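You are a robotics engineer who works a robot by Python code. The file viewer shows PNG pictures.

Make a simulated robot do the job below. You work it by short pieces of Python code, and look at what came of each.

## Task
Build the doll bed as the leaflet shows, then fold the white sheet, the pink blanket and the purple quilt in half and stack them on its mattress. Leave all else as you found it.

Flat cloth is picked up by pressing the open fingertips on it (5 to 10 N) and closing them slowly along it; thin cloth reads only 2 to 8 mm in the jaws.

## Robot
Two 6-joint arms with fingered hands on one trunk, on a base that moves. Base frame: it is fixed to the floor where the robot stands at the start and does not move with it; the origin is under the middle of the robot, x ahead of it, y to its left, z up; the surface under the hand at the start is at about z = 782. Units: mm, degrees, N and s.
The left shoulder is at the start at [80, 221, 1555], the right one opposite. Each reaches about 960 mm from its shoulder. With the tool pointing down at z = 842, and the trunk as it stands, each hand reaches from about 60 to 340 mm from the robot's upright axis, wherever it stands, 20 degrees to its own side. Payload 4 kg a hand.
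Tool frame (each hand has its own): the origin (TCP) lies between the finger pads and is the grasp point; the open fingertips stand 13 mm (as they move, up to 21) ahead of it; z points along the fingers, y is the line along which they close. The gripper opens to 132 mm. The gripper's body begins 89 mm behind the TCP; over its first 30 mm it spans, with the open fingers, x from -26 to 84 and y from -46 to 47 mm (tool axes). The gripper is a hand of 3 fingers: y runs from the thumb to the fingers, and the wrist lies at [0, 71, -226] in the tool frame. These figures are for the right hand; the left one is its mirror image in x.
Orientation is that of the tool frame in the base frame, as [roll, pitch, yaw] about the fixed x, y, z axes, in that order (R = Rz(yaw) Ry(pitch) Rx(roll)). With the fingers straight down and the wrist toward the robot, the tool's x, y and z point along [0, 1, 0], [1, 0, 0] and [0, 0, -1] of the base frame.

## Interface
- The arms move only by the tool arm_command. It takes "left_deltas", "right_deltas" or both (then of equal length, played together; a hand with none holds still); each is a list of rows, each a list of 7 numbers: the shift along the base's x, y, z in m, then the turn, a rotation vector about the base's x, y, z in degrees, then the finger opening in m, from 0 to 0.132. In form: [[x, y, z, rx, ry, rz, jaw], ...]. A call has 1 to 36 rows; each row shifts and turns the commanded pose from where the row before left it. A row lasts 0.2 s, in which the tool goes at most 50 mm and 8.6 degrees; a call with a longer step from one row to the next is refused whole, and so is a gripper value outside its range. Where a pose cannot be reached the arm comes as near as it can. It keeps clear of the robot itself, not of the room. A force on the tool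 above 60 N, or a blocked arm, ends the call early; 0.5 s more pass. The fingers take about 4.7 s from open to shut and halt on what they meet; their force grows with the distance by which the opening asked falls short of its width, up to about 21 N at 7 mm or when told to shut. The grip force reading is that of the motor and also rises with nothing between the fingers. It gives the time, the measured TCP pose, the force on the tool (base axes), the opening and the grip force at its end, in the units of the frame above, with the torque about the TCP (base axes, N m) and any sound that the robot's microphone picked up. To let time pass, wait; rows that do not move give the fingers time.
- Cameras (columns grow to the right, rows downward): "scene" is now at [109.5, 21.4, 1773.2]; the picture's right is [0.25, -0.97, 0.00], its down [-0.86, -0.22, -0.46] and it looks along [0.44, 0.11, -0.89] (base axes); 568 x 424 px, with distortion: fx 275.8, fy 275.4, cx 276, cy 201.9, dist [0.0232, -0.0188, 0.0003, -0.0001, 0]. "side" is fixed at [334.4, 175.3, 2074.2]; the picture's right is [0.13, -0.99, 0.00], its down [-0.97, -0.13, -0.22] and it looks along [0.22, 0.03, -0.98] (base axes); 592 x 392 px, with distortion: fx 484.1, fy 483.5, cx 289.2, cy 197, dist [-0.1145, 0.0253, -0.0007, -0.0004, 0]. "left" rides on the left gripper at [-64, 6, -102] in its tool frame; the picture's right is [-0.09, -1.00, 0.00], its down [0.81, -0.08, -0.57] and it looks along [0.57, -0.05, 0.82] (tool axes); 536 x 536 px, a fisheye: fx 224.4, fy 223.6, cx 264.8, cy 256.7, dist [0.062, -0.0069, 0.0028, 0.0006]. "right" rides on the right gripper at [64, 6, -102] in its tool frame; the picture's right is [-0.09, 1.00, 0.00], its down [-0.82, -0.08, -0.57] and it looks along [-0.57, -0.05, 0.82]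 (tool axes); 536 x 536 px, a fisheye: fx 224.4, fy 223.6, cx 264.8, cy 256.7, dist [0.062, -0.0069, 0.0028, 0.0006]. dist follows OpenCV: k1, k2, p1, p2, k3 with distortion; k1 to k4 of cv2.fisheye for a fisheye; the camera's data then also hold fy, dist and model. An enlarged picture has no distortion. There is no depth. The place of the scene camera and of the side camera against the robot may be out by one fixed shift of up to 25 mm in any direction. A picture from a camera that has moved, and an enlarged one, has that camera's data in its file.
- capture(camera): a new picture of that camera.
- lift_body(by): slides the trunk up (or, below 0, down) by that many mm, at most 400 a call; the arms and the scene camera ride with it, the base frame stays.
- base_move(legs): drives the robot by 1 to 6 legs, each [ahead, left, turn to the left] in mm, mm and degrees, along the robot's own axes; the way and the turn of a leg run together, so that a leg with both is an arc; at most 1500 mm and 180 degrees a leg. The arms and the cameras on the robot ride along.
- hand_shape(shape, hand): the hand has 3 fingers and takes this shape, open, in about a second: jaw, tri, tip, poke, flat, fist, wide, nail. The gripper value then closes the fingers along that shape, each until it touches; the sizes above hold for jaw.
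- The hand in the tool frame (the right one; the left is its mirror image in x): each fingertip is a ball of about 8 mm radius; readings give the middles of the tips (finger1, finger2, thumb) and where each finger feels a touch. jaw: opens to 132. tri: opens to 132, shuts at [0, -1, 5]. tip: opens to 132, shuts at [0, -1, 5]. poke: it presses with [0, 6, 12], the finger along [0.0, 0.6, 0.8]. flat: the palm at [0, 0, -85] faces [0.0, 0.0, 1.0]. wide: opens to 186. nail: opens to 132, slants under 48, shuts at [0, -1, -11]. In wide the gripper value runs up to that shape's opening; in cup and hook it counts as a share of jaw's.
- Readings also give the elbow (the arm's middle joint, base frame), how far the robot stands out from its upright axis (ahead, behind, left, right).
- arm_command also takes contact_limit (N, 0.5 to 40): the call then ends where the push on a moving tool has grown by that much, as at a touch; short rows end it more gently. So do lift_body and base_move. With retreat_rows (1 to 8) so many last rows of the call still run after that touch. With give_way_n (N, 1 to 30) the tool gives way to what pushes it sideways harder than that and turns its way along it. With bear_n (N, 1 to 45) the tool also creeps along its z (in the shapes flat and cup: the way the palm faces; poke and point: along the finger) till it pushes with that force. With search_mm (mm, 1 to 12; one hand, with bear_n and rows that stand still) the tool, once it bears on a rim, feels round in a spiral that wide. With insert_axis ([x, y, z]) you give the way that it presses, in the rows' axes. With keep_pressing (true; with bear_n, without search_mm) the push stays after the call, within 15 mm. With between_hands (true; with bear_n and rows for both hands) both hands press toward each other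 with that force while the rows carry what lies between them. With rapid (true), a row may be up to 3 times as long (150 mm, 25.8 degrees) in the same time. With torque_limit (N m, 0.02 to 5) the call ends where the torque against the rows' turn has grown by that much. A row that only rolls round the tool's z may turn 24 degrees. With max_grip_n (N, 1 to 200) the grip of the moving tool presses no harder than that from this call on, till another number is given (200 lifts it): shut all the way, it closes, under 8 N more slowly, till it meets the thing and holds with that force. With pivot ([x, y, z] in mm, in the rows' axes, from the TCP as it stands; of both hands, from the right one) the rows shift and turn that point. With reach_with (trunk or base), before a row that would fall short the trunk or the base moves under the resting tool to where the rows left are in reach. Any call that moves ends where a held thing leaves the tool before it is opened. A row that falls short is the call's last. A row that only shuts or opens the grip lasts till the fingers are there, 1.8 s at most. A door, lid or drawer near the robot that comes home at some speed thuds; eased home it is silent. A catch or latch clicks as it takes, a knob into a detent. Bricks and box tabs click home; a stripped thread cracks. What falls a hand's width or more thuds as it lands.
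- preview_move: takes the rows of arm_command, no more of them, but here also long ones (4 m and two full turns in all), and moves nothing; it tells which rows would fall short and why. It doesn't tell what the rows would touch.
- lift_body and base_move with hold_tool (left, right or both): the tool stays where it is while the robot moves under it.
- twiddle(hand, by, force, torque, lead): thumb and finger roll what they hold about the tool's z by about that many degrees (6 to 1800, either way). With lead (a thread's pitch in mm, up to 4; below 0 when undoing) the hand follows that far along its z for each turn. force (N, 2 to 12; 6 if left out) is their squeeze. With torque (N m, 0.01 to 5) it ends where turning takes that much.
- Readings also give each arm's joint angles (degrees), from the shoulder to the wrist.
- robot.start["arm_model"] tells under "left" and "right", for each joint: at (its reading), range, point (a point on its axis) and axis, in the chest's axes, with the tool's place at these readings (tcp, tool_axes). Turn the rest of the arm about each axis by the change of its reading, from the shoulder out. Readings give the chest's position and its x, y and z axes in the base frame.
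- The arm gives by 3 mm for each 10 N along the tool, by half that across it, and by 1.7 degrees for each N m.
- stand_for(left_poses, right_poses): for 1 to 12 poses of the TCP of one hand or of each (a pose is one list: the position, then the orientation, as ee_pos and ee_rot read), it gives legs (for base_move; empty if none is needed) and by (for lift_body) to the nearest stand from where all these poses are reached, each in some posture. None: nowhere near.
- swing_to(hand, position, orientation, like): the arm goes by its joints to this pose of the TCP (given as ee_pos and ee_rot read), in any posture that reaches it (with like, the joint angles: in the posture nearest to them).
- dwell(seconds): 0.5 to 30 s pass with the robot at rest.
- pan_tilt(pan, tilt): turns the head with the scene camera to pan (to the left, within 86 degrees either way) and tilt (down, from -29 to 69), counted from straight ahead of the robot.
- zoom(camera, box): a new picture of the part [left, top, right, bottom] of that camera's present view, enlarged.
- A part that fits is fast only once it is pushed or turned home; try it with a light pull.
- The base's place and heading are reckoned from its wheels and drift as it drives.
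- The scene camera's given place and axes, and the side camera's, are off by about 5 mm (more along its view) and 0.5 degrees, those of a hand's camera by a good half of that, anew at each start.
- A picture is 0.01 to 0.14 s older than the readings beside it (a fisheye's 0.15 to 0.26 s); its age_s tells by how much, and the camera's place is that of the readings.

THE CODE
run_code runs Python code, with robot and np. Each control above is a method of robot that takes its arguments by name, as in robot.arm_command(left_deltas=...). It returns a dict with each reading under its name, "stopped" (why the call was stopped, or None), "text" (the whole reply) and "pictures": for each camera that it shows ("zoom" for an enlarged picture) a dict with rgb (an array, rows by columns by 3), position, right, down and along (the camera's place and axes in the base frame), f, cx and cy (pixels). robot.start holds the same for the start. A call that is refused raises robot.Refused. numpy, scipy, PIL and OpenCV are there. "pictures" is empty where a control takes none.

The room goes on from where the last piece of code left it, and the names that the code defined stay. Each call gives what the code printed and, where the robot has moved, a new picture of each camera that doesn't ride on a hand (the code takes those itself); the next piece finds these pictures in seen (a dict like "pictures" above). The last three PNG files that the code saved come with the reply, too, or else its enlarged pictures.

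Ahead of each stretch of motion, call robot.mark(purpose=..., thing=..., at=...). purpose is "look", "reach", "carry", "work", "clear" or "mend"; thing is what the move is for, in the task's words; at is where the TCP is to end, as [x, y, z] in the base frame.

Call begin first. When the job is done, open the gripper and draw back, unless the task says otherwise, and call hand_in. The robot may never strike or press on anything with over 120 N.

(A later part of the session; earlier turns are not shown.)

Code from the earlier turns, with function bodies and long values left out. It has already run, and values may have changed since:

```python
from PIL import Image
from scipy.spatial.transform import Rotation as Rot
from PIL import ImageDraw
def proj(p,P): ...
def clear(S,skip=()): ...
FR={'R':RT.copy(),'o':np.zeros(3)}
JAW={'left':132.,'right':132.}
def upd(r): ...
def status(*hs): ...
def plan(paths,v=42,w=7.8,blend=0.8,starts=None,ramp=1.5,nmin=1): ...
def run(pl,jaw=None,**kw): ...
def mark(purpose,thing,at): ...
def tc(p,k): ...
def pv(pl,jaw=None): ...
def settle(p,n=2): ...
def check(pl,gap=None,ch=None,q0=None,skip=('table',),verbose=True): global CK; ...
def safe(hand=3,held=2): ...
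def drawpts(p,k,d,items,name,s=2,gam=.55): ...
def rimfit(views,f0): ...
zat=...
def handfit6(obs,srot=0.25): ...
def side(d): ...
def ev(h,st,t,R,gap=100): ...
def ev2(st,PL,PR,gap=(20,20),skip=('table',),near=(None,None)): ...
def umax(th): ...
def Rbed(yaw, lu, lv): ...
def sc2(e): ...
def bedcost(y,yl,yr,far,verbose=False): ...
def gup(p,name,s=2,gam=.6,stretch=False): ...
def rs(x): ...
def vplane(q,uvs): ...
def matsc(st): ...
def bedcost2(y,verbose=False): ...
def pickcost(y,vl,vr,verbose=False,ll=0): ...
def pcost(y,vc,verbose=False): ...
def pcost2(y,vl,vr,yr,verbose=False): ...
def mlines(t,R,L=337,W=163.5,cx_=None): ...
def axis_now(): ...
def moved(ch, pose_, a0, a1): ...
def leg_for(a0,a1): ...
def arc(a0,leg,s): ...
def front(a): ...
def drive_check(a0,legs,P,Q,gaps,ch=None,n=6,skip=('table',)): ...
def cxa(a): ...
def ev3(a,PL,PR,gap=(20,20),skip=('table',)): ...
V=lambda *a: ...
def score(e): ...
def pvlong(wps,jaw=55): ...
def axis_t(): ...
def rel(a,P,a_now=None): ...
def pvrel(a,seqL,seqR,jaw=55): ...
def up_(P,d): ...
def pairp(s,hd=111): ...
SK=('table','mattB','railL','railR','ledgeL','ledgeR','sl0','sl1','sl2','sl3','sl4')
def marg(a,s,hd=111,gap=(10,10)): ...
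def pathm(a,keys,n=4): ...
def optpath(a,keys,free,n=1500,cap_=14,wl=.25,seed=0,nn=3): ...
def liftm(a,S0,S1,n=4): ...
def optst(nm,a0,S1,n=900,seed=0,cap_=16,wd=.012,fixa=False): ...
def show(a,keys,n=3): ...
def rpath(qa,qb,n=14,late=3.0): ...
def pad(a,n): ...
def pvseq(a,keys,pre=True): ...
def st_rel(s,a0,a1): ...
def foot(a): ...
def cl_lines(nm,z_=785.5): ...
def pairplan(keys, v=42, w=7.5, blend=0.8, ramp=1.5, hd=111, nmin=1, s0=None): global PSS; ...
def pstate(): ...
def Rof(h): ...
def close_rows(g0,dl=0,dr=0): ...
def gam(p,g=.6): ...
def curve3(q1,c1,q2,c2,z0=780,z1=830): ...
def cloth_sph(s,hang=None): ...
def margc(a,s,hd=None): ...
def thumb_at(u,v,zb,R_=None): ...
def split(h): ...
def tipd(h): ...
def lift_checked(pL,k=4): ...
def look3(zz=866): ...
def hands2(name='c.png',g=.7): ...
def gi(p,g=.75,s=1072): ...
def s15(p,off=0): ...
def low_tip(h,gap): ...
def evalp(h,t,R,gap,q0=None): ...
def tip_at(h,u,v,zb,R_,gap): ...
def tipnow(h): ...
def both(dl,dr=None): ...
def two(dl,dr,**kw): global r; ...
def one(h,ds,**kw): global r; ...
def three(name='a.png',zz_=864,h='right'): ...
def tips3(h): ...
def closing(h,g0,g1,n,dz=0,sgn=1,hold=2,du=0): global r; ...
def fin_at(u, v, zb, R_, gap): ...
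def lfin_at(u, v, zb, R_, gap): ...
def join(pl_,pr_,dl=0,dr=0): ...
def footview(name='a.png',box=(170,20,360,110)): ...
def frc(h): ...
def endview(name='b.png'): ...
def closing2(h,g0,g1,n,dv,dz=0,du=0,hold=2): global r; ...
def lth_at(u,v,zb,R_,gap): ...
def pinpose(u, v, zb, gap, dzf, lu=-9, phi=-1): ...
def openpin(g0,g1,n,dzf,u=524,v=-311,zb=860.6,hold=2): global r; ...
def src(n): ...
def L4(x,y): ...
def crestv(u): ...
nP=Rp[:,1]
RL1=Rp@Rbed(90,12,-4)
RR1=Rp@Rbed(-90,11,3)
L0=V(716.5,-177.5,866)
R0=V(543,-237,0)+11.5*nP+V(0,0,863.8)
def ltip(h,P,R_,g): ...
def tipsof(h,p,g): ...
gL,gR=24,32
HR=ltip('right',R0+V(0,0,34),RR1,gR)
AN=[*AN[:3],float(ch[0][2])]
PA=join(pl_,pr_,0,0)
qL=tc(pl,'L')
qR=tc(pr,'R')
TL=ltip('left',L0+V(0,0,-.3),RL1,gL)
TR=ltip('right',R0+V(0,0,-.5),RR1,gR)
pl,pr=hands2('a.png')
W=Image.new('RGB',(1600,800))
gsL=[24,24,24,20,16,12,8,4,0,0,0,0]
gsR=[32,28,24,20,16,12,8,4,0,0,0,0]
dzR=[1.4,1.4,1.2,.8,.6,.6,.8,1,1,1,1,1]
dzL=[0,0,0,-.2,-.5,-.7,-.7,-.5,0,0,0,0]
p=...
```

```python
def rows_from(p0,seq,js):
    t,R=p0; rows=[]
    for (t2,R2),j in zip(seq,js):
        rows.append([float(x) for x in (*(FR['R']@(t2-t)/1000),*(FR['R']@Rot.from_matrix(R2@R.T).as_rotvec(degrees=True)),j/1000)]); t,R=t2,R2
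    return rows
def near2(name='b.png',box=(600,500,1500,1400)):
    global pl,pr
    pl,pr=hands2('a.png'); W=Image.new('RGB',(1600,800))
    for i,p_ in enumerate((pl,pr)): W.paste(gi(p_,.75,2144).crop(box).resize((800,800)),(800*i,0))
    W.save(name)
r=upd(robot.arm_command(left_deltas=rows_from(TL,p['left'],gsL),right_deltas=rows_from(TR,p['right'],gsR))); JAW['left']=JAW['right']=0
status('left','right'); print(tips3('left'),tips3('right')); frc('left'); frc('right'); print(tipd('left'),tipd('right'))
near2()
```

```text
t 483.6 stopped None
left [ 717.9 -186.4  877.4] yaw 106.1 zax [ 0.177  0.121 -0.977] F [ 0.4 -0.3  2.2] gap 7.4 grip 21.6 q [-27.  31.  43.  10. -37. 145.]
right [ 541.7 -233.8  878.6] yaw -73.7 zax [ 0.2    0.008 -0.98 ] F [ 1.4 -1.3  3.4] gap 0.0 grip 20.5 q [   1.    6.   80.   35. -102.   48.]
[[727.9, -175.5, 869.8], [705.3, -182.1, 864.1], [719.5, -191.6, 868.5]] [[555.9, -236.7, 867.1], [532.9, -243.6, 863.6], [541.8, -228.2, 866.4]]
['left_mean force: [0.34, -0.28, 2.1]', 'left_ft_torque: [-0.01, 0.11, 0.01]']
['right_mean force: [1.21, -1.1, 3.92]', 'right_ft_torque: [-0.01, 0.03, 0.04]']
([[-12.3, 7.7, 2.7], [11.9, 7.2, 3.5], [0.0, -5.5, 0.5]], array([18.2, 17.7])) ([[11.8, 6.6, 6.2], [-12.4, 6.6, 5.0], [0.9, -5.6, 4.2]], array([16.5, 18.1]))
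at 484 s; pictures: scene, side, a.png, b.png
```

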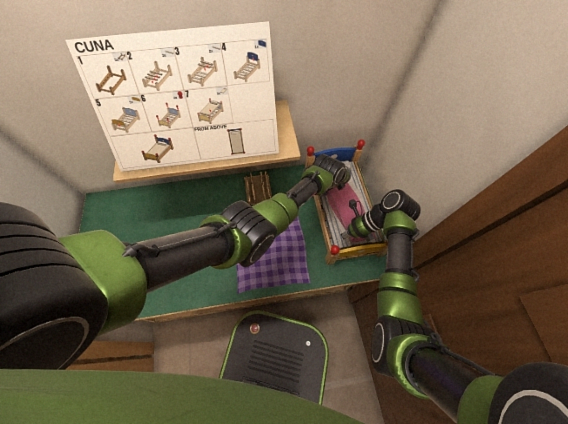

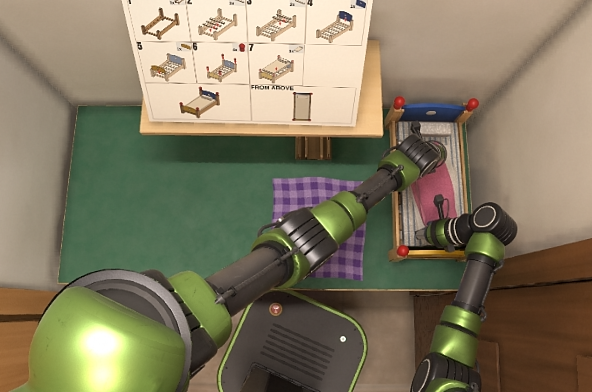

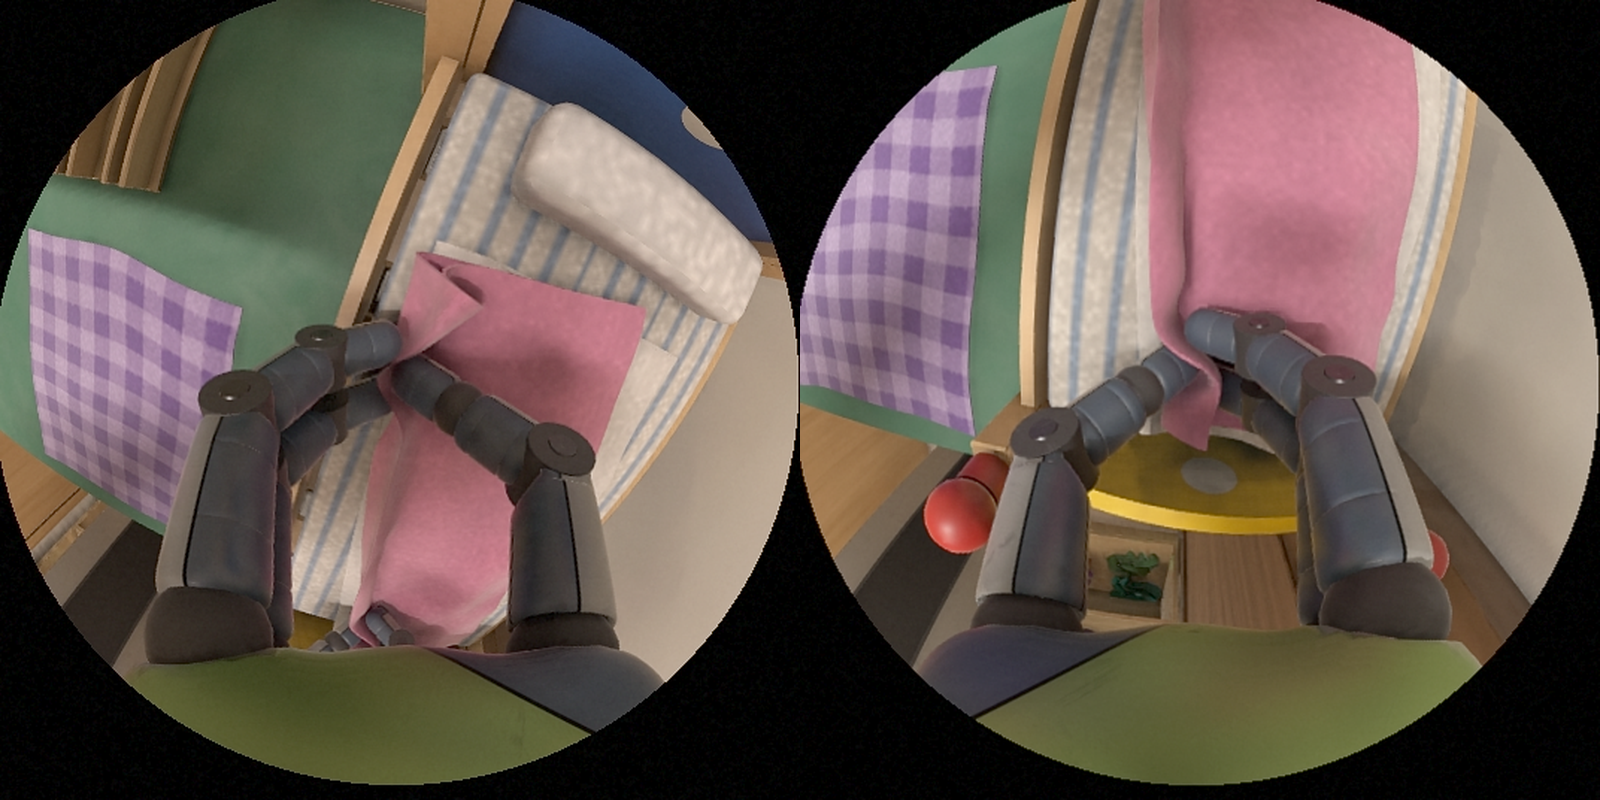

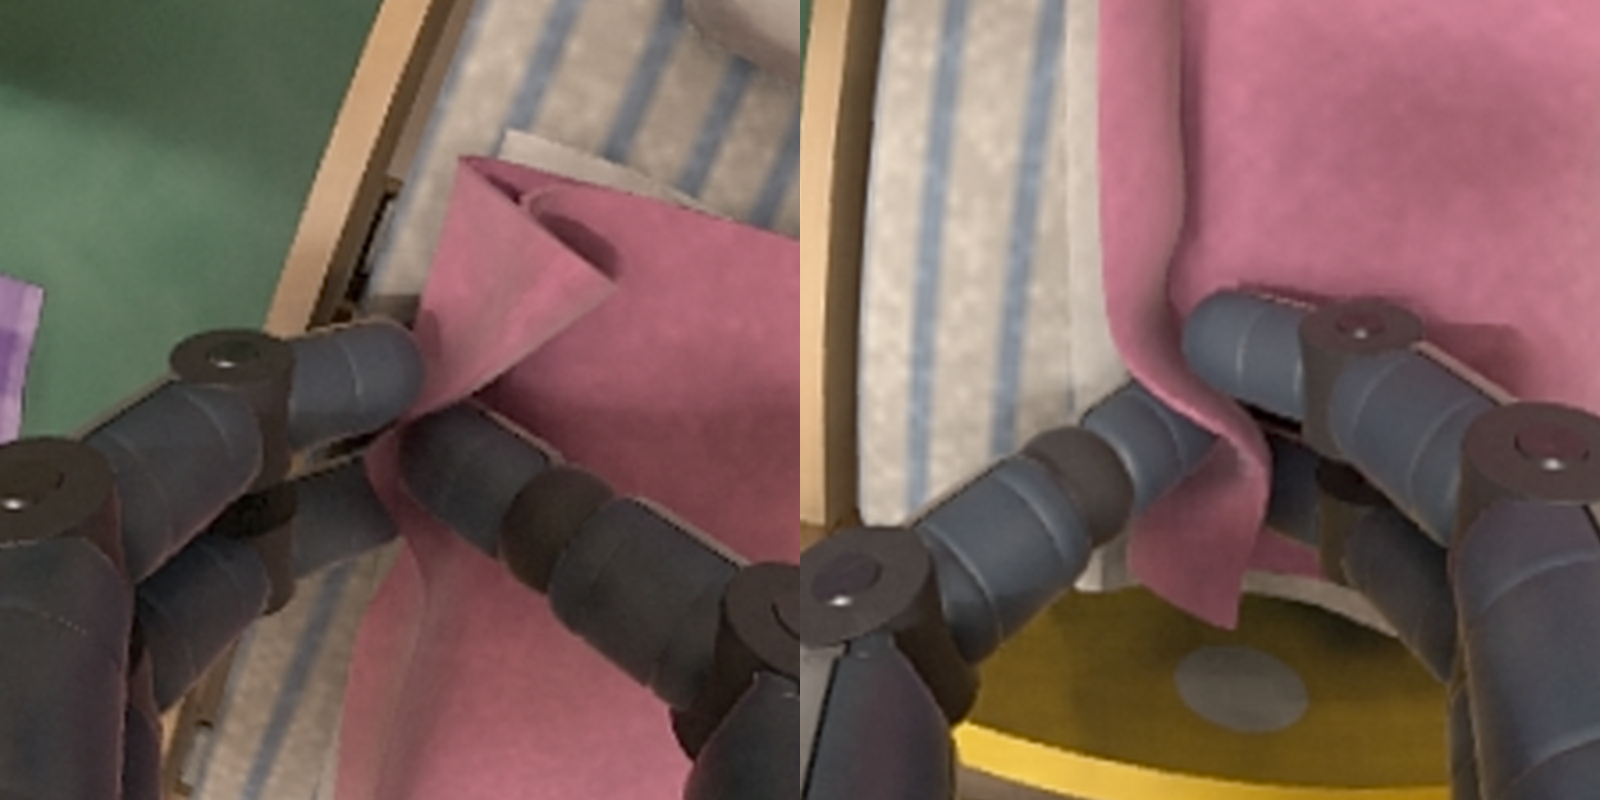

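```python
PS,h0=pstate(); print(PS.round(1),h0); HDm=h0
KU=[PS+V(0,-1,22,0,1,2,1,1),(632,-212,935,14,19,8,14,7),(638,-200,978,13,25,16,18,12)]
show(AN,[PS]+KU,2)
pU=pairplan(KU,v=16,w=4,hd=[h0,h0-1,h0-2,h0-2]); check(pU,0,skip=SK); print(safe())
if safe() and pv(pU):
    mark('mend','pink blanket',pU['right'][-1][0]); ok=lift_checked(pU,3)
    near2(); T5=three('c.png')
```

```text
[ 631.3 -209.6  870.2   15.4   11.7   -4.1   11.3    2.7] 91.27100646574503
[ 631. -210.  881.   15.   12.   -3.   12.    3.] 11 L 28 5 25 shelf12 59 pillowB24 R 13 4 48 rdoor13 22 kNL27 aa 41 cl 99 
[ 631. -211.  892.   15.   13.   -2.   12.    4.] 10 L 28 5 23 shelf12 58 shelf8 R 12 4 48 rdoor13 24 kNL27 aa 41 cl 99 
[ 632. -211.  914.   15.   16.    3.   13.    5.] 9 L 29 5 20 shelf12 49 shelf8 R 10 4 52 rdoor13 33 kNL26 aa 36 cl 99 
[ 632. -212.  935.   14.   19.    8.   14.    7.] 9 L 29 5 24 shelf12 46 shelf8 R 9 4 57 rdoor13 43 kNL26 aa 32 cl 99 
[ 635. -206.  956.   14.   22.   12.   16.   10.] 10 L 30 5 30 shelf12 42 shelf8 R 10 4 69 rdoor13 55 kNL25 aa 32 cl 99 
[ 638. -200.  978.   13.   25.   16.   18.   12.] 10 L 31 5 40 shelf12 42 shelf9 R 10 4 83 rdoor13 68 kNL25 aa 33 cl 99 
left 9 rows; joint margin (28, 0, 5) arm (21.1, 'shelf12', 2) hand (43.8, 'shelf8', 6) held (999,) dq 7 q end [-27.  12.  82.   9. -33. 142.]
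right 9 rows; joint margin (9, 4, 4) arm (48.7, 'rdoor13', 0) hand (23.4, 'kNL27', 0) held (999,) dq 4 q end [  -4.   -1.  105.   33. -105.   59.]
  arm to arm (28, 5, 43, 20)
True
["left joints allow a turn about the tool's z of: [70.0, -10.0]", "right joints allow a turn about the tool's z of: [110.0, -30.0]", 'stops so far: 1']
t 484.8 stopped None
left [ 716.3 -187.1  910.9] yaw 104.9 zax [ 0.242  0.057 -0.969] F [ 0.1 -0.1  0.9] gap 7.4 grip 20.7 q [-27.  24.  58.   9. -41. 145.]
right [ 542.3 -234.3  909.9] yaw -75.0 zax [ 0.228 -0.018 -0.974] F [ 0.2 -0.2  0.3] gap 0.0 grip 20.8 q [   1.    4.   88.   35. -104.   52.]
([[-12.3, 7.7, 2.7], [11.9, 7.2, 3.5], [0.0, -5.5, 0.5]], array([18.2, 17.7])) ([[11.8, 6.6, 6.2], [-12.4, 6.6, 5.0], [0.9, -5.6, 4.2]], array([16.5, 18.1]))
["left joints allow a turn about the tool's z of: [210.0, -10.0]", "right joints allow a turn about the tool's z of: [110.0, -20.0]", 'stops so far: 1']
t 486.7 stopped None
left [ 721.9 -179.   985.2] yaw 103.0 zax [ 0.47  -0.146 -0.871] F [0.  0.2 1.1] gap 7.1 grip 21.1 q [-27.  12.  82.   8. -34. 143.]
right [ 548.5 -219.2  985.6] yaw -76.9 zax [ 0.349 -0.12  -0.93 ] F [ 0.6 -0.1  1.1] gap 0.0 grip 20.8 q [  -4.   -1.  106.   34. -105.   58.]
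['left_mean force: [0.02, 0.2, 1.3]', 'right_mean force: [0.62, 0.27, 1.12]']
([[-12.3, 7.7, 2.7], [11.9, 7.2, 3.5], [0.0, -5.5, 0.5]], array([18.2, 17.7])) ([[11.8, 6.6, 6.2], [-12.4, 6.6, 5.0], [0.9, -5.6, 4.2]], array([16.5, 18.1]))
at 487 s; pictures: scene, side, a.png, b.png, c.png
```

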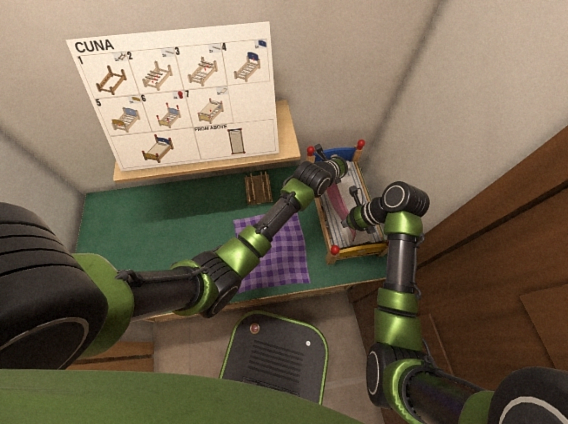

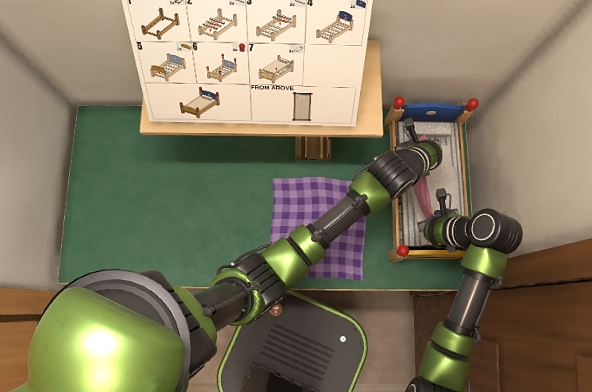

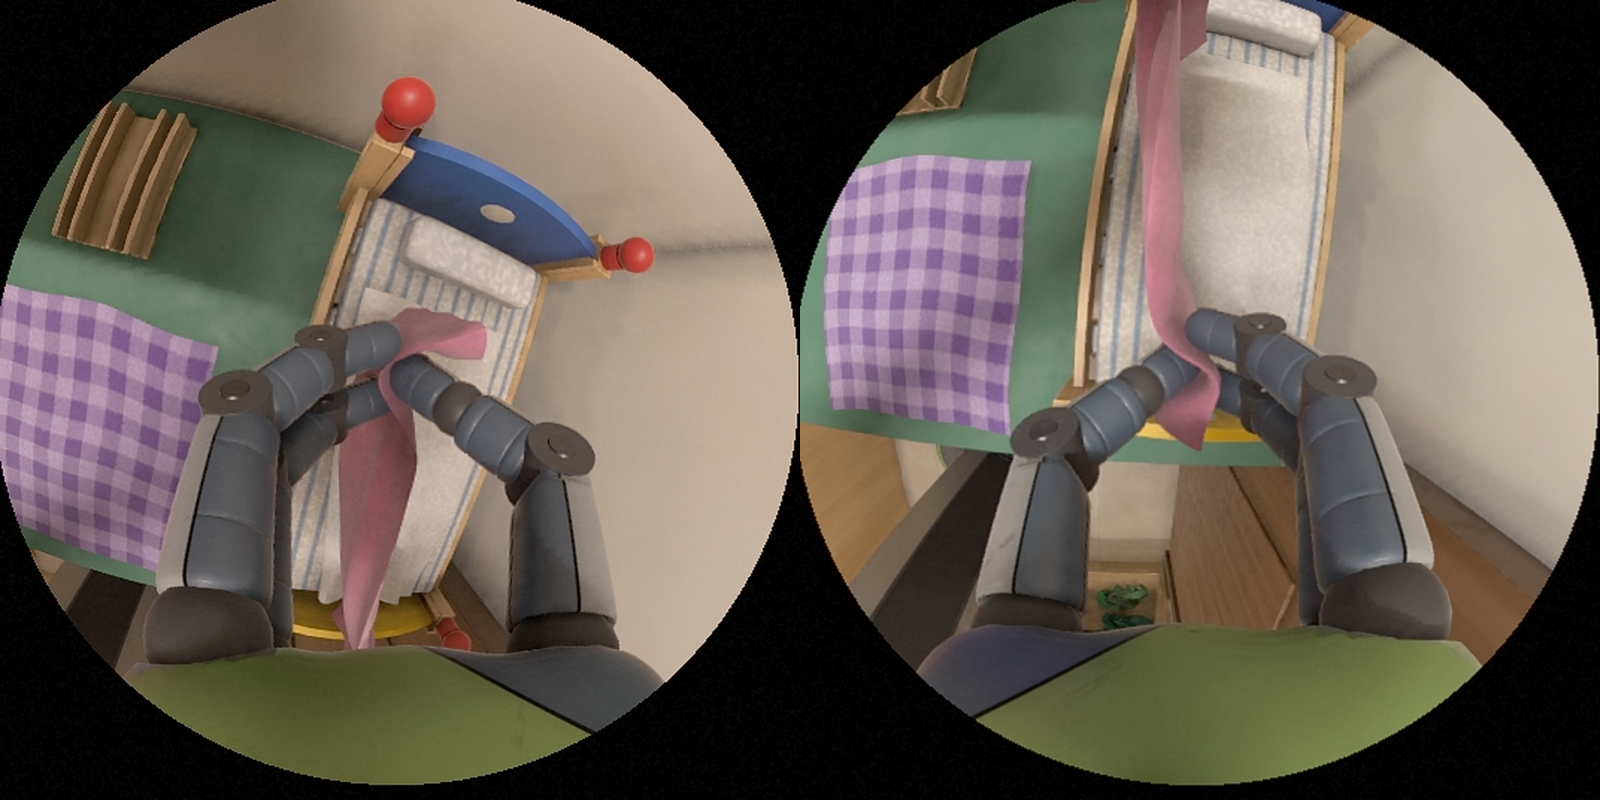

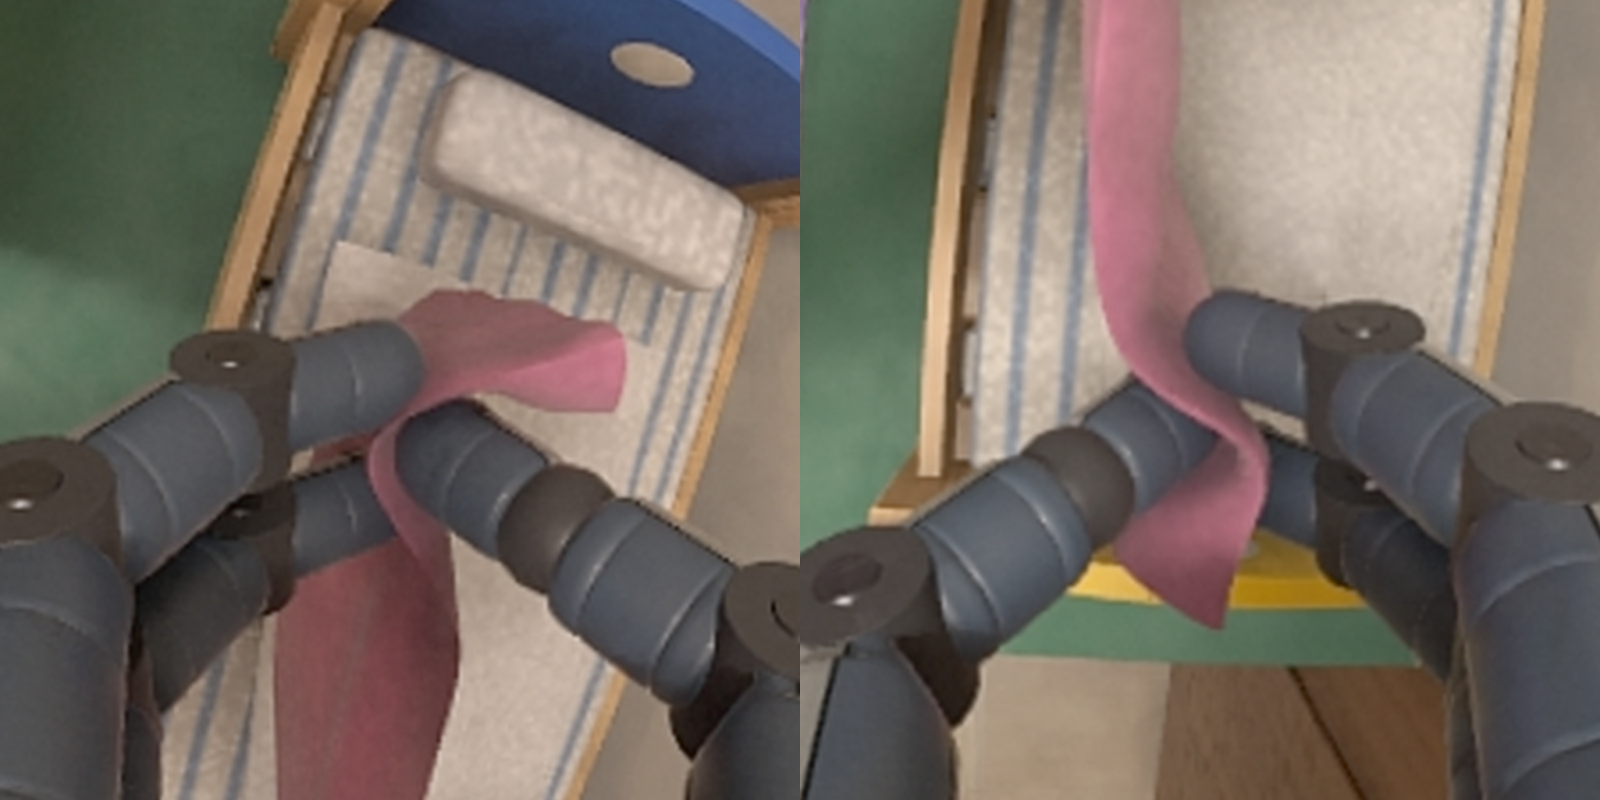

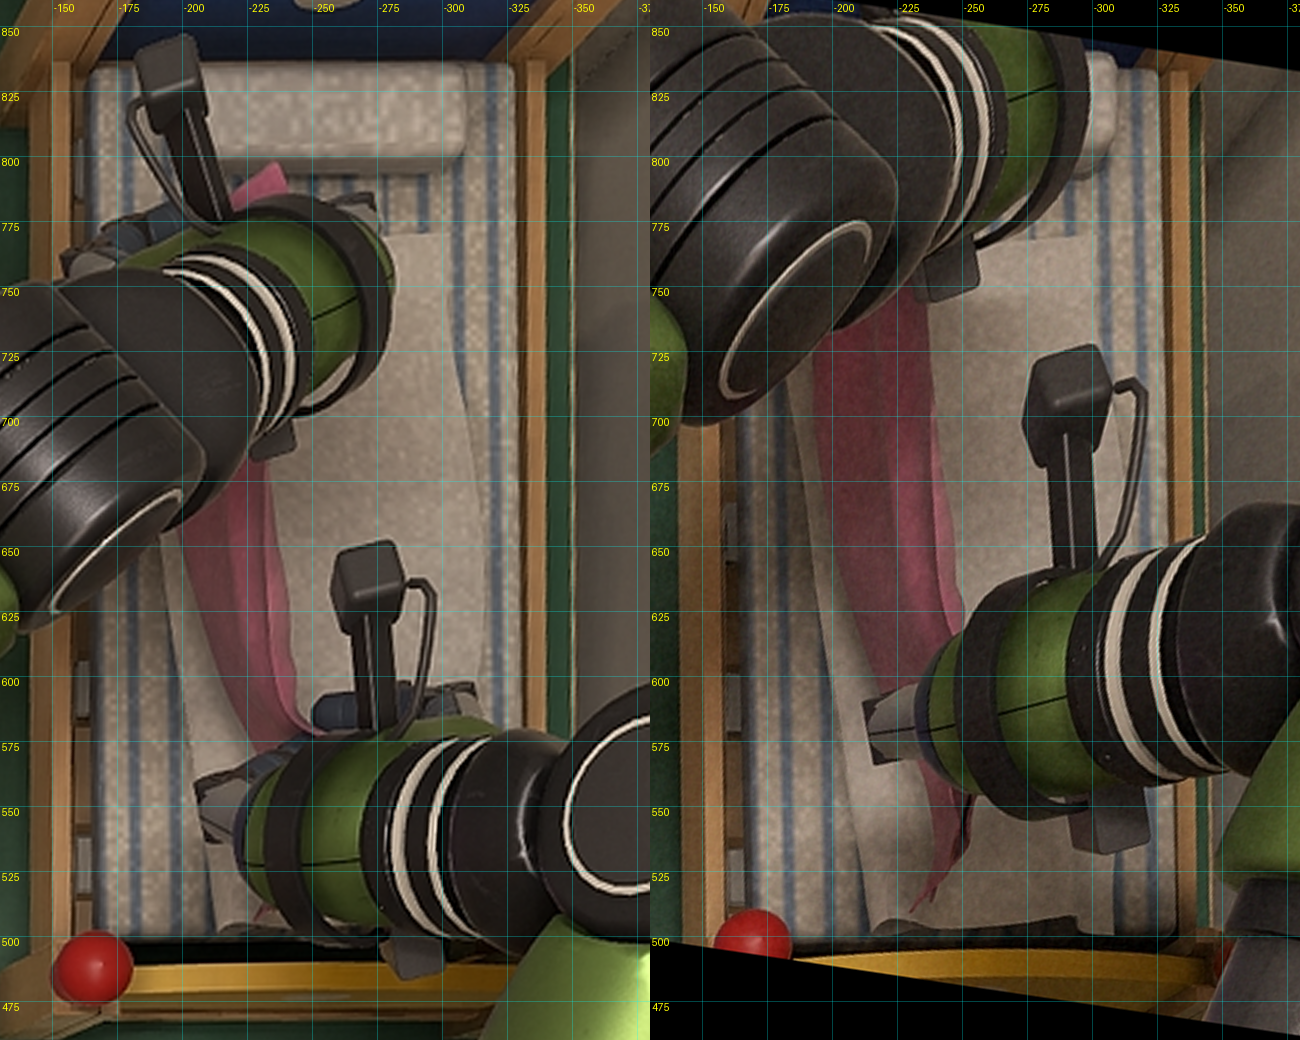

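```python
PS,h1=pstate(); print(PS.round(1),h1); HDm=h1; HANG=120
KT=[(638,-168,989,12,25,25,20,14),(634,-130,990,12,26,35,20,14),(612,-88,986,13,24,37,19,12),(597,-42,973,11,22,28,18,8),(588,35,946,7,20,14,14,0),(582,125,926,3,17,6,10,-8),(580,196,912,0,14,4,8,-8)]
KT2=[(580,212,893,0,13,4,8,-8),(580,238,866,0,12,4,8,-8),(580,268,836,0,11,3,7,-7),(580,298,809,0,10,2,6,-6),(580,318,796,0,9,2,6,-5)]
show(AN,[PS]+KT+KT2,2)
pT=pairplan(KT,v=34,w=6,hd=h1); check(pT,0,skip=SK); print(safe(),pv(pT))
pT2=pairplan(KT+KT2,v=34,w=6,hd=h1); print(pv(pT2))
```

```text
[ 638.5 -200.2  978.2   12.9   25.2   15.9   18.2   11.8] 89.46389410259934
[ 638. -184.  984.   12.   25.   20.   19.   13.] 11 L 34 1 42 shelf12 26 shelf6 R 12 4 103 rdoor13 69 kNL24 aa 34 cl 12.1 railL30
[ 638. -168.  989.   12.   25.   25.   20.   14.] 4 L 30 1 44 shelf12 5 shelf6 R 14 4 123 rdoor13 69 kNL23 aa 38 cl 17.2 foot0
[ 636. -149.  990.   12.   26.   30.   20.   14.] 2 L 26 1 52 shelf12 3 shelf6 R 15 4 142 rdoor13 68 kNL17 aa 42 cl 6.9 pNL0
[ 634. -130.  990.   12.   26.   35.   20.   14.] 7 L 23 1 63 shelf12 9 shelf6 R 17 4 161 rdoor13 66 kNL17 aa 47 cl 4.5 pNL0
[ 623. -109.  988.   12.   25.   36.   20.   13.] -10 L 20 1 74 shelf12 13 shelf6 R 18 4 176 rdoor5 58 kNL17 aa 50 cl -4.9 kNL1
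[612. -88. 986.  13.  24.  37.  19.  12.] 12 L 16 1 86 shelf12 16 shelf6 R 18 1 176 rdoor5 55 kNL17 aa 53 cl 10.5 kNL1
[604. -65. 980.  12.  23.  32.  18.  10.] 13 L 15 1 82 shelf12 17 shelf6 R 17 1 175 rdoor5 58 kNL17 aa 50 cl 35.6 kNL1
[597. -42. 973.  11.  22.  28.  18.   8.] 14 L 14 1 79 shelf12 18 shelf6 R 16 1 174 rdoor5 71 kNL17 aa 47 cl 56.2 rackY30
[592.  -4. 960.   9.  21.  21.  16.   4.] 14 L 14 1 71 shelf12 25 shelf6 R 17 1 173 rdoor5 96 kNL20 aa 41 cl 39.4 rackY30
[588.  35. 946.   7.  20.  14.  14.   0.] 12 L 14 1 64 shelf12 33 shelf6 R 18 1 174 rdoor5 123 kNL21 aa 36 cl 35.5 rackY30
[585.  80. 936.   5.  18.  10.  12.  -4.] 11 L 13 1 57 shelf12 42 shelf6 R 20 1 179 rdoor5 147 shelf6 aa 34 cl 32.0 rackB30
[582. 125. 926.   3.  17.   6.  10.  -8.] 11 L 13 1 50 shelf12 43 shelf9 R 23 1 187 rdoor5 152 shelf6 aa 33 cl 43.7 rackB30
[581. 160. 919.   2.  16.   5.   9.  -8.] 11 L 14 1 44 shelf12 41 shelf9 R 26 1 187 shelf13 155 shelf6 aa 33 cl 64.6 rack30
[580. 196. 912.   0.  14.   4.   8.  -8.] 11 L 15 1 38 shelf13 37 shelf8 R 29 1 186 shelf13 158 shelf6 aa 33 cl 90.1 rack30
[580. 204. 902.   0.  14.   4.   8.  -8.] 11 L 16 1 35 shelf13 37 shelf8 R 30 1 186 shelf13 163 shelf6 aa 34 cl 96.2 rack30
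[580. 212. 893.   0.  13.   4.   8.  -8.] 12 L 16 1 33 shelf13 39 shelf8 R 31 1 187 shelf13 169 shelf6 aa 35 cl 103.3 rack30
[580. 225. 880.   0.  12.   4.   8.  -8.] 12 L 17 1 30 shelf13 44 shelf8 R 33 1 188 shelf13 177 shelf6 aa 36 cl 99 
[580. 238. 866.   0.  12.   4.   8.  -8.] 12 L 18 1 30 shelf13 50 shelf8 R 35 1 191 shelf13 186 shelf6 aa 37 cl 99 
[580. 253. 851.   0.  12.   4.   8.  -8.] 12 L 19 1 33 shelf13 59 shelf8 R 37 1 193 shelf13 196 shelf6 aa 37 cl 99 
[580. 268. 836.   0.  11.   3.   7.  -7.] 12 L 21 1 38 shelf13 68 shelf8 R 41 1 195 shelf13 206 shelf6 aa 36 cl 99 
[580. 283. 822.   0.  10.   2.   6.  -6.] 9 L 22 1 45 shelf13 78 shelf8 R 40 0 197 rdoor0 209 shelf8 aa 28 cl 99 
[580. 298. 809.   0.  10.   2.   6.  -6.] 7 L 24 1 53 shelf13 88 shelf8 R 39 0 196 table13 213 shelf8 aa 21 cl 99 
[580. 308. 802.   0.  10.   2.   6.  -6.] 5 L 25 1 56 shelf13 93 shelf8 R 33 2 190 table13 216 shelf8 aa 16 cl 99 
[580. 318. 796.   0.   9.   2.   6.  -5.] 4 L 26 1 60 shelf13 98 shelf8 R 22 2 184 table13 219 shelf8 aa 12 cl 99 
left 16 rows; joint margin (13, 9, 1) arm (38.2, 'shelf13', 15) hand (2.2, 'shelf6', 2) held (999,) dq 17 q end [ 25. -11. 102.  45. -82.  80.]
right 16 rows; joint margin (11, 0, 4) arm (91.1, 'rdoor13', 0) hand (55.7, 'kNL17', 4) held (999,) dq 5 q end [-58.   3.  88.  39. -59. 112.]
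  arm to arm (31, 0, 43, 20)
False True
True
at 487 s; pictures: scene, side
```

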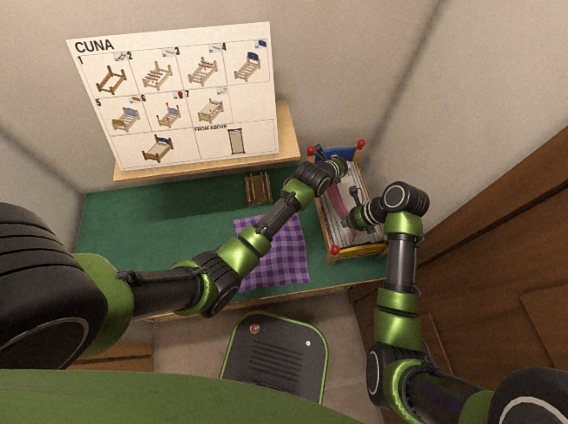

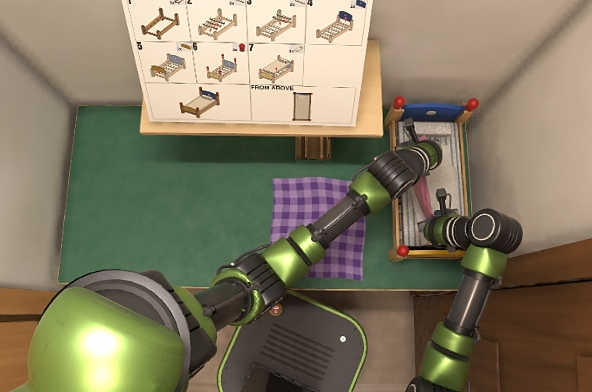

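```python
HANG=115
KT=[(642,-182,982,11,22,36,18,14),(646,-142,982,8,19,52,18,14),(641,-100,980,8,18,56,18,12),(608,-50,968,9,20,38,17,8),(590,30,946,6,20,18,14,0),(582,120,926,3,17,9,10,-9),(580,192,912,0,15,8,8,-11)]
KT2=[(580,208,893,0,14,8,8,-11),(580,234,866,0,13,8,8,-11),(580,264,836,0,12,8,8,-11),(580,294,809,0,10,8,8,-11),(580,312,796,0,10,8,8,-11)]
show(AN,[PS]+KT+KT2,2)
pT=pairplan(KT,v=34,w=6,hd=h1,blend=.6); check(pT,0,skip=SK); print(safe(),pv(pT)); print(min(clear(cloth_sph(s),('mattB','pillowB','table')) for s in PSS))
pT2=pairplan(KT+KT2,v=34,w=6,hd=h1); print(pv(pT2))
```

```text
[ 640. -191.  980.   12.   24.   26.   18.   13.] 12 L 33 1 37 shelf12 22 shelf9 R 12 4 99 rdoor13 69 kNL25 aa 38 cl 14.2 railL30
[ 642. -182.  982.   11.   22.   36.   18.   14.] 8 L 30 1 41 shelf12 11 shelf10 R 13 4 114 rdoor13 69 kNL23 aa 50 cl 15.5 railL30
[ 644. -162.  982.   10.   20.   44.   18.   14.] 10 L 28 1 33 shelf13 13 shelf10 R 16 4 138 rdoor13 68 kNL23 aa 63 cl 15.5 railL18
[ 646. -142.  982.    8.   19.   52.   18.   14.] 15 L 28 1 32 shelf13 21 shelf1 R 18 4 163 rdoor13 66 kNL17 aa 77 cl 15.0 pNL0
[ 644. -121.  981.    8.   18.   54.   18.   13.] 17 L 26 1 38 shelf13 26 shelf1 R 20 4 175 rdoor5 63 kNL17 aa 82 cl 12.8 kNL1
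[ 641. -100.  980.    8.   18.   56.   18.   12.] 20 L 25 1 45 shelf13 30 shelf1 R 21 4 176 rdoor5 62 kNL17 aa 87 cl 19.4 kNL1
[624. -75. 974.   8.  19.  47.  18.  10.] 20 L 20 1 48 shelf13 32 shelf10 R 20 1 176 rdoor5 57 kNL17 aa 74 cl 33.6 kNL1
[608. -50. 968.   9.  20.  38.  17.   8.] 16 L 16 1 64 shelf13 37 shelf6 R 18 1 175 rdoor5 66 kNL17 aa 62 cl 56.9 kNL1
[599. -10. 957.   8.  20.  28.  16.   4.] 15 L 15 1 64 shelf12 35 shelf6 R 18 1 174 rdoor5 92 kNL20 aa 51 cl 37.5 rackY30
[590.  30. 946.   6.  20.  18.  14.   0.] 13 L 14 1 62 shelf12 36 shelf6 R 18 1 174 rdoor5 120 kNL21 aa 40 cl 35.2 rackY30
[586.  75. 936.   4.  18.  14.  12.  -4.] 13 L 13 1 56 shelf12 44 shelf6 R 20 1 178 rdoor5 146 shelf6 aa 39 cl 32.8 rackB30
[582. 120. 926.   3.  17.   9.  10.  -9.] 13 L 13 1 52 shelf12 45 shelf9 R 22 1 185 rdoor5 152 shelf6 aa 38 cl 41.5 rackB30
[581. 156. 919.   2.  16.   8.   9. -10.] 13 L 14 1 47 shelf12 44 shelf9 R 25 1 187 shelf13 155 shelf6 aa 39 cl 63.0 rack30
[580. 192. 912.   0.  15.   8.   8. -11.] 13 L 15 1 41 shelf13 41 shelf8 R 28 1 187 shelf13 159 shelf6 aa 39 cl 87.6 rack30
[580. 200. 902.   0.  14.   8.   8. -11.] 13 L 15 1 39 shelf13 42 shelf8 R 29 1 187 shelf13 164 shelf6 aa 40 cl 93.1 rack30
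[580. 208. 893.   0.  14.   8.   8. -11.] 14 L 16 1 36 shelf13 44 shelf8 R 30 1 188 shelf13 170 shelf6 aa 41 cl 99.7 rack30
[580. 221. 880.   0.  14.   8.   8. -11.] 14 L 17 1 35 shelf13 50 shelf8 R 31 1 190 shelf13 178 shelf6 aa 42 cl 99 
[580. 234. 866.   0.  13.   8.   8. -11.] 14 L 18 1 36 shelf13 56 shelf8 R 33 1 194 shelf13 187 shelf6 aa 43 cl 99 
[580. 249. 851.   0.  12.   8.   8. -11.] 15 L 20 1 40 shelf13 66 shelf8 R 36 1 197 rdoor0 197 shelf6 aa 44 cl 99 
[580. 264. 836.   0.  12.   8.   8. -11.] 15 L 21 1 46 shelf13 76 shelf8 R 38 1 197 rdoor0 208 shelf6 aa 45 cl 99 
[580. 279. 822.   0.  11.   8.   8. -11.] 16 L 23 1 52 shelf13 85 shelf8 R 41 0 197 rdoor0 217 shelf8 aa 47 cl 99 
[580. 294. 809.   0.  10.   8.   8. -11.] 16 L 25 1 59 shelf13 94 shelf8 R 40 0 184 table13 223 shelf8 aa 48 cl 99 
[580. 303. 802.   0.  10.   8.   8. -11.] 15 L 26 1 65 shelf13 100 shelf8 R 39 2 178 table13 226 shelf8 aa 46 cl 99 
[580. 312. 796.   0.  10.   8.   8. -11.] 15 L 27 1 70 shelf13 106 shelf8 R 32 2 171 table13 229 shelf8 aa 44 cl 99 
left 21 rows; joint margin (13, 15, 1) arm (31.4, 'shelf13', 5) hand (10.2, 'shelf10', 4) held (999,) dq 21 q end [ 27. -11. 101.  50. -82.  77.]
right 21 rows; joint margin (10, 0, 4) arm (85.8, 'rdoor13', 0) hand (59.4, 'kNL17', 9) held (999,) dq 4 q end [-56.   2.  88.  43. -59. 109.]
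  arm to arm (31, 0, 43, 20)
True True
(13.1, 'kNL1')
True
at 487 s; pictures: scene, side
```

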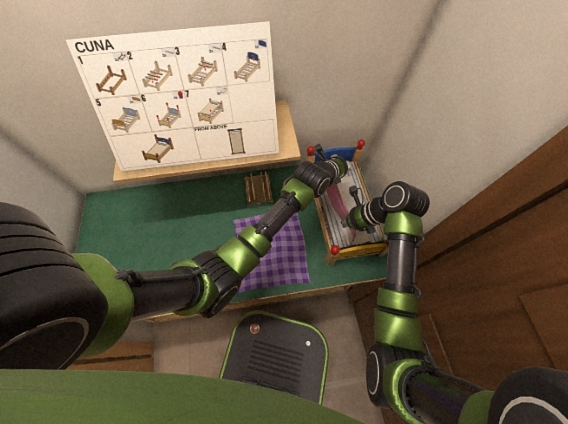

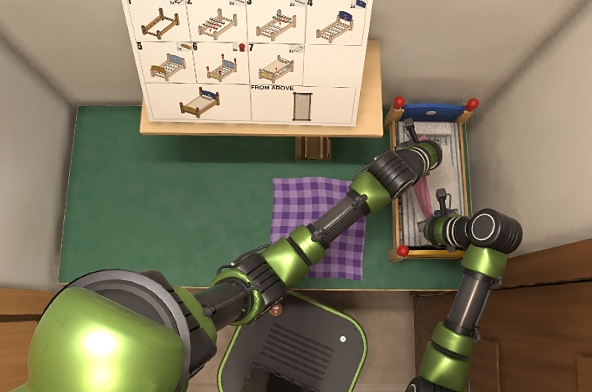

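```python
KT[0]=(640,-194,980,12,23,39,18,13); KT[1]=(646,-146,981,8,19,55,18,14)
pT=pairplan(KT,v=34,w=6,hd=h1,blend=.6); check(pT,0,skip=SK); print(safe()); print(min(clear(cloth_sph(s),('mattB','pillowB','table')) for s in PSS))
if safe(10) and pv(pT):
    mark('mend','pink blanket',pT['right'][-1][0])
    r=run(settle(pT,2)); status('left','right'); print(tipd('left'),tipd('right'))
    near2()
    a=zat('scene',V(580,192,860),50); b=zat('side',V(580,192,860),90)
    W=Image.new('RGB',(1600,600)); W.paste(gi(a,.8,800).crop((0,0,800,600)),(0,0)); W.paste(gi(b,.8,800),(800,0)); W.save('c.png')
```

```text
left 22 rows; joint margin (13, 16, 1) arm (38.0, 'shelf13', 6) hand (20.4, 'shelf10', 5) held (999,) dq 26 q end [ 27. -11. 101.  50. -82.  77.]
right 22 rows; joint margin (10, 0, 4) arm (83.9, 'rdoor13', 0) hand (59.2, 'kNL17', 9) held (999,) dq 4 q end [-56.   2.  88.  43. -59. 109.]
  arm to arm (31, 0, 43, 20)
True
(13.9, 'pNL0')
["left joints allow a turn about the tool's z of: [70.0, -70.0]", "right joints allow a turn about the tool's z of: [40.0, -110.0]", 'stops so far: 1']
t 492.7 stopped None
left [666.8 192.5 919.9] yaw 90.2 zax [ 0.257 -0.134 -0.957] F [ 0.1 -0.   0.8] gap 7.1 grip 20.7 q [ 27. -12. 102.  49. -82.  78.]
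right [489.5 190.2 919.6] yaw -90.0 zax [ 0.138  0.189 -0.972] F [0.  0.1 0.4] gap 0.0 grip 21.3 q [-56.   1.  89.  43. -59. 109.]
([[-12.3, 7.7, 2.7], [11.9, 7.2, 3.5], [0.0, -5.5, 0.5]], array([18.2, 17.7])) ([[11.8, 6.6, 6.2], [-12.4, 6.6, 5.0], [0.9, -5.6, 4.2]], array([16.5, 18.1]))
at 493 s; pictures: scene, side, a.png, b.png, c.png
```

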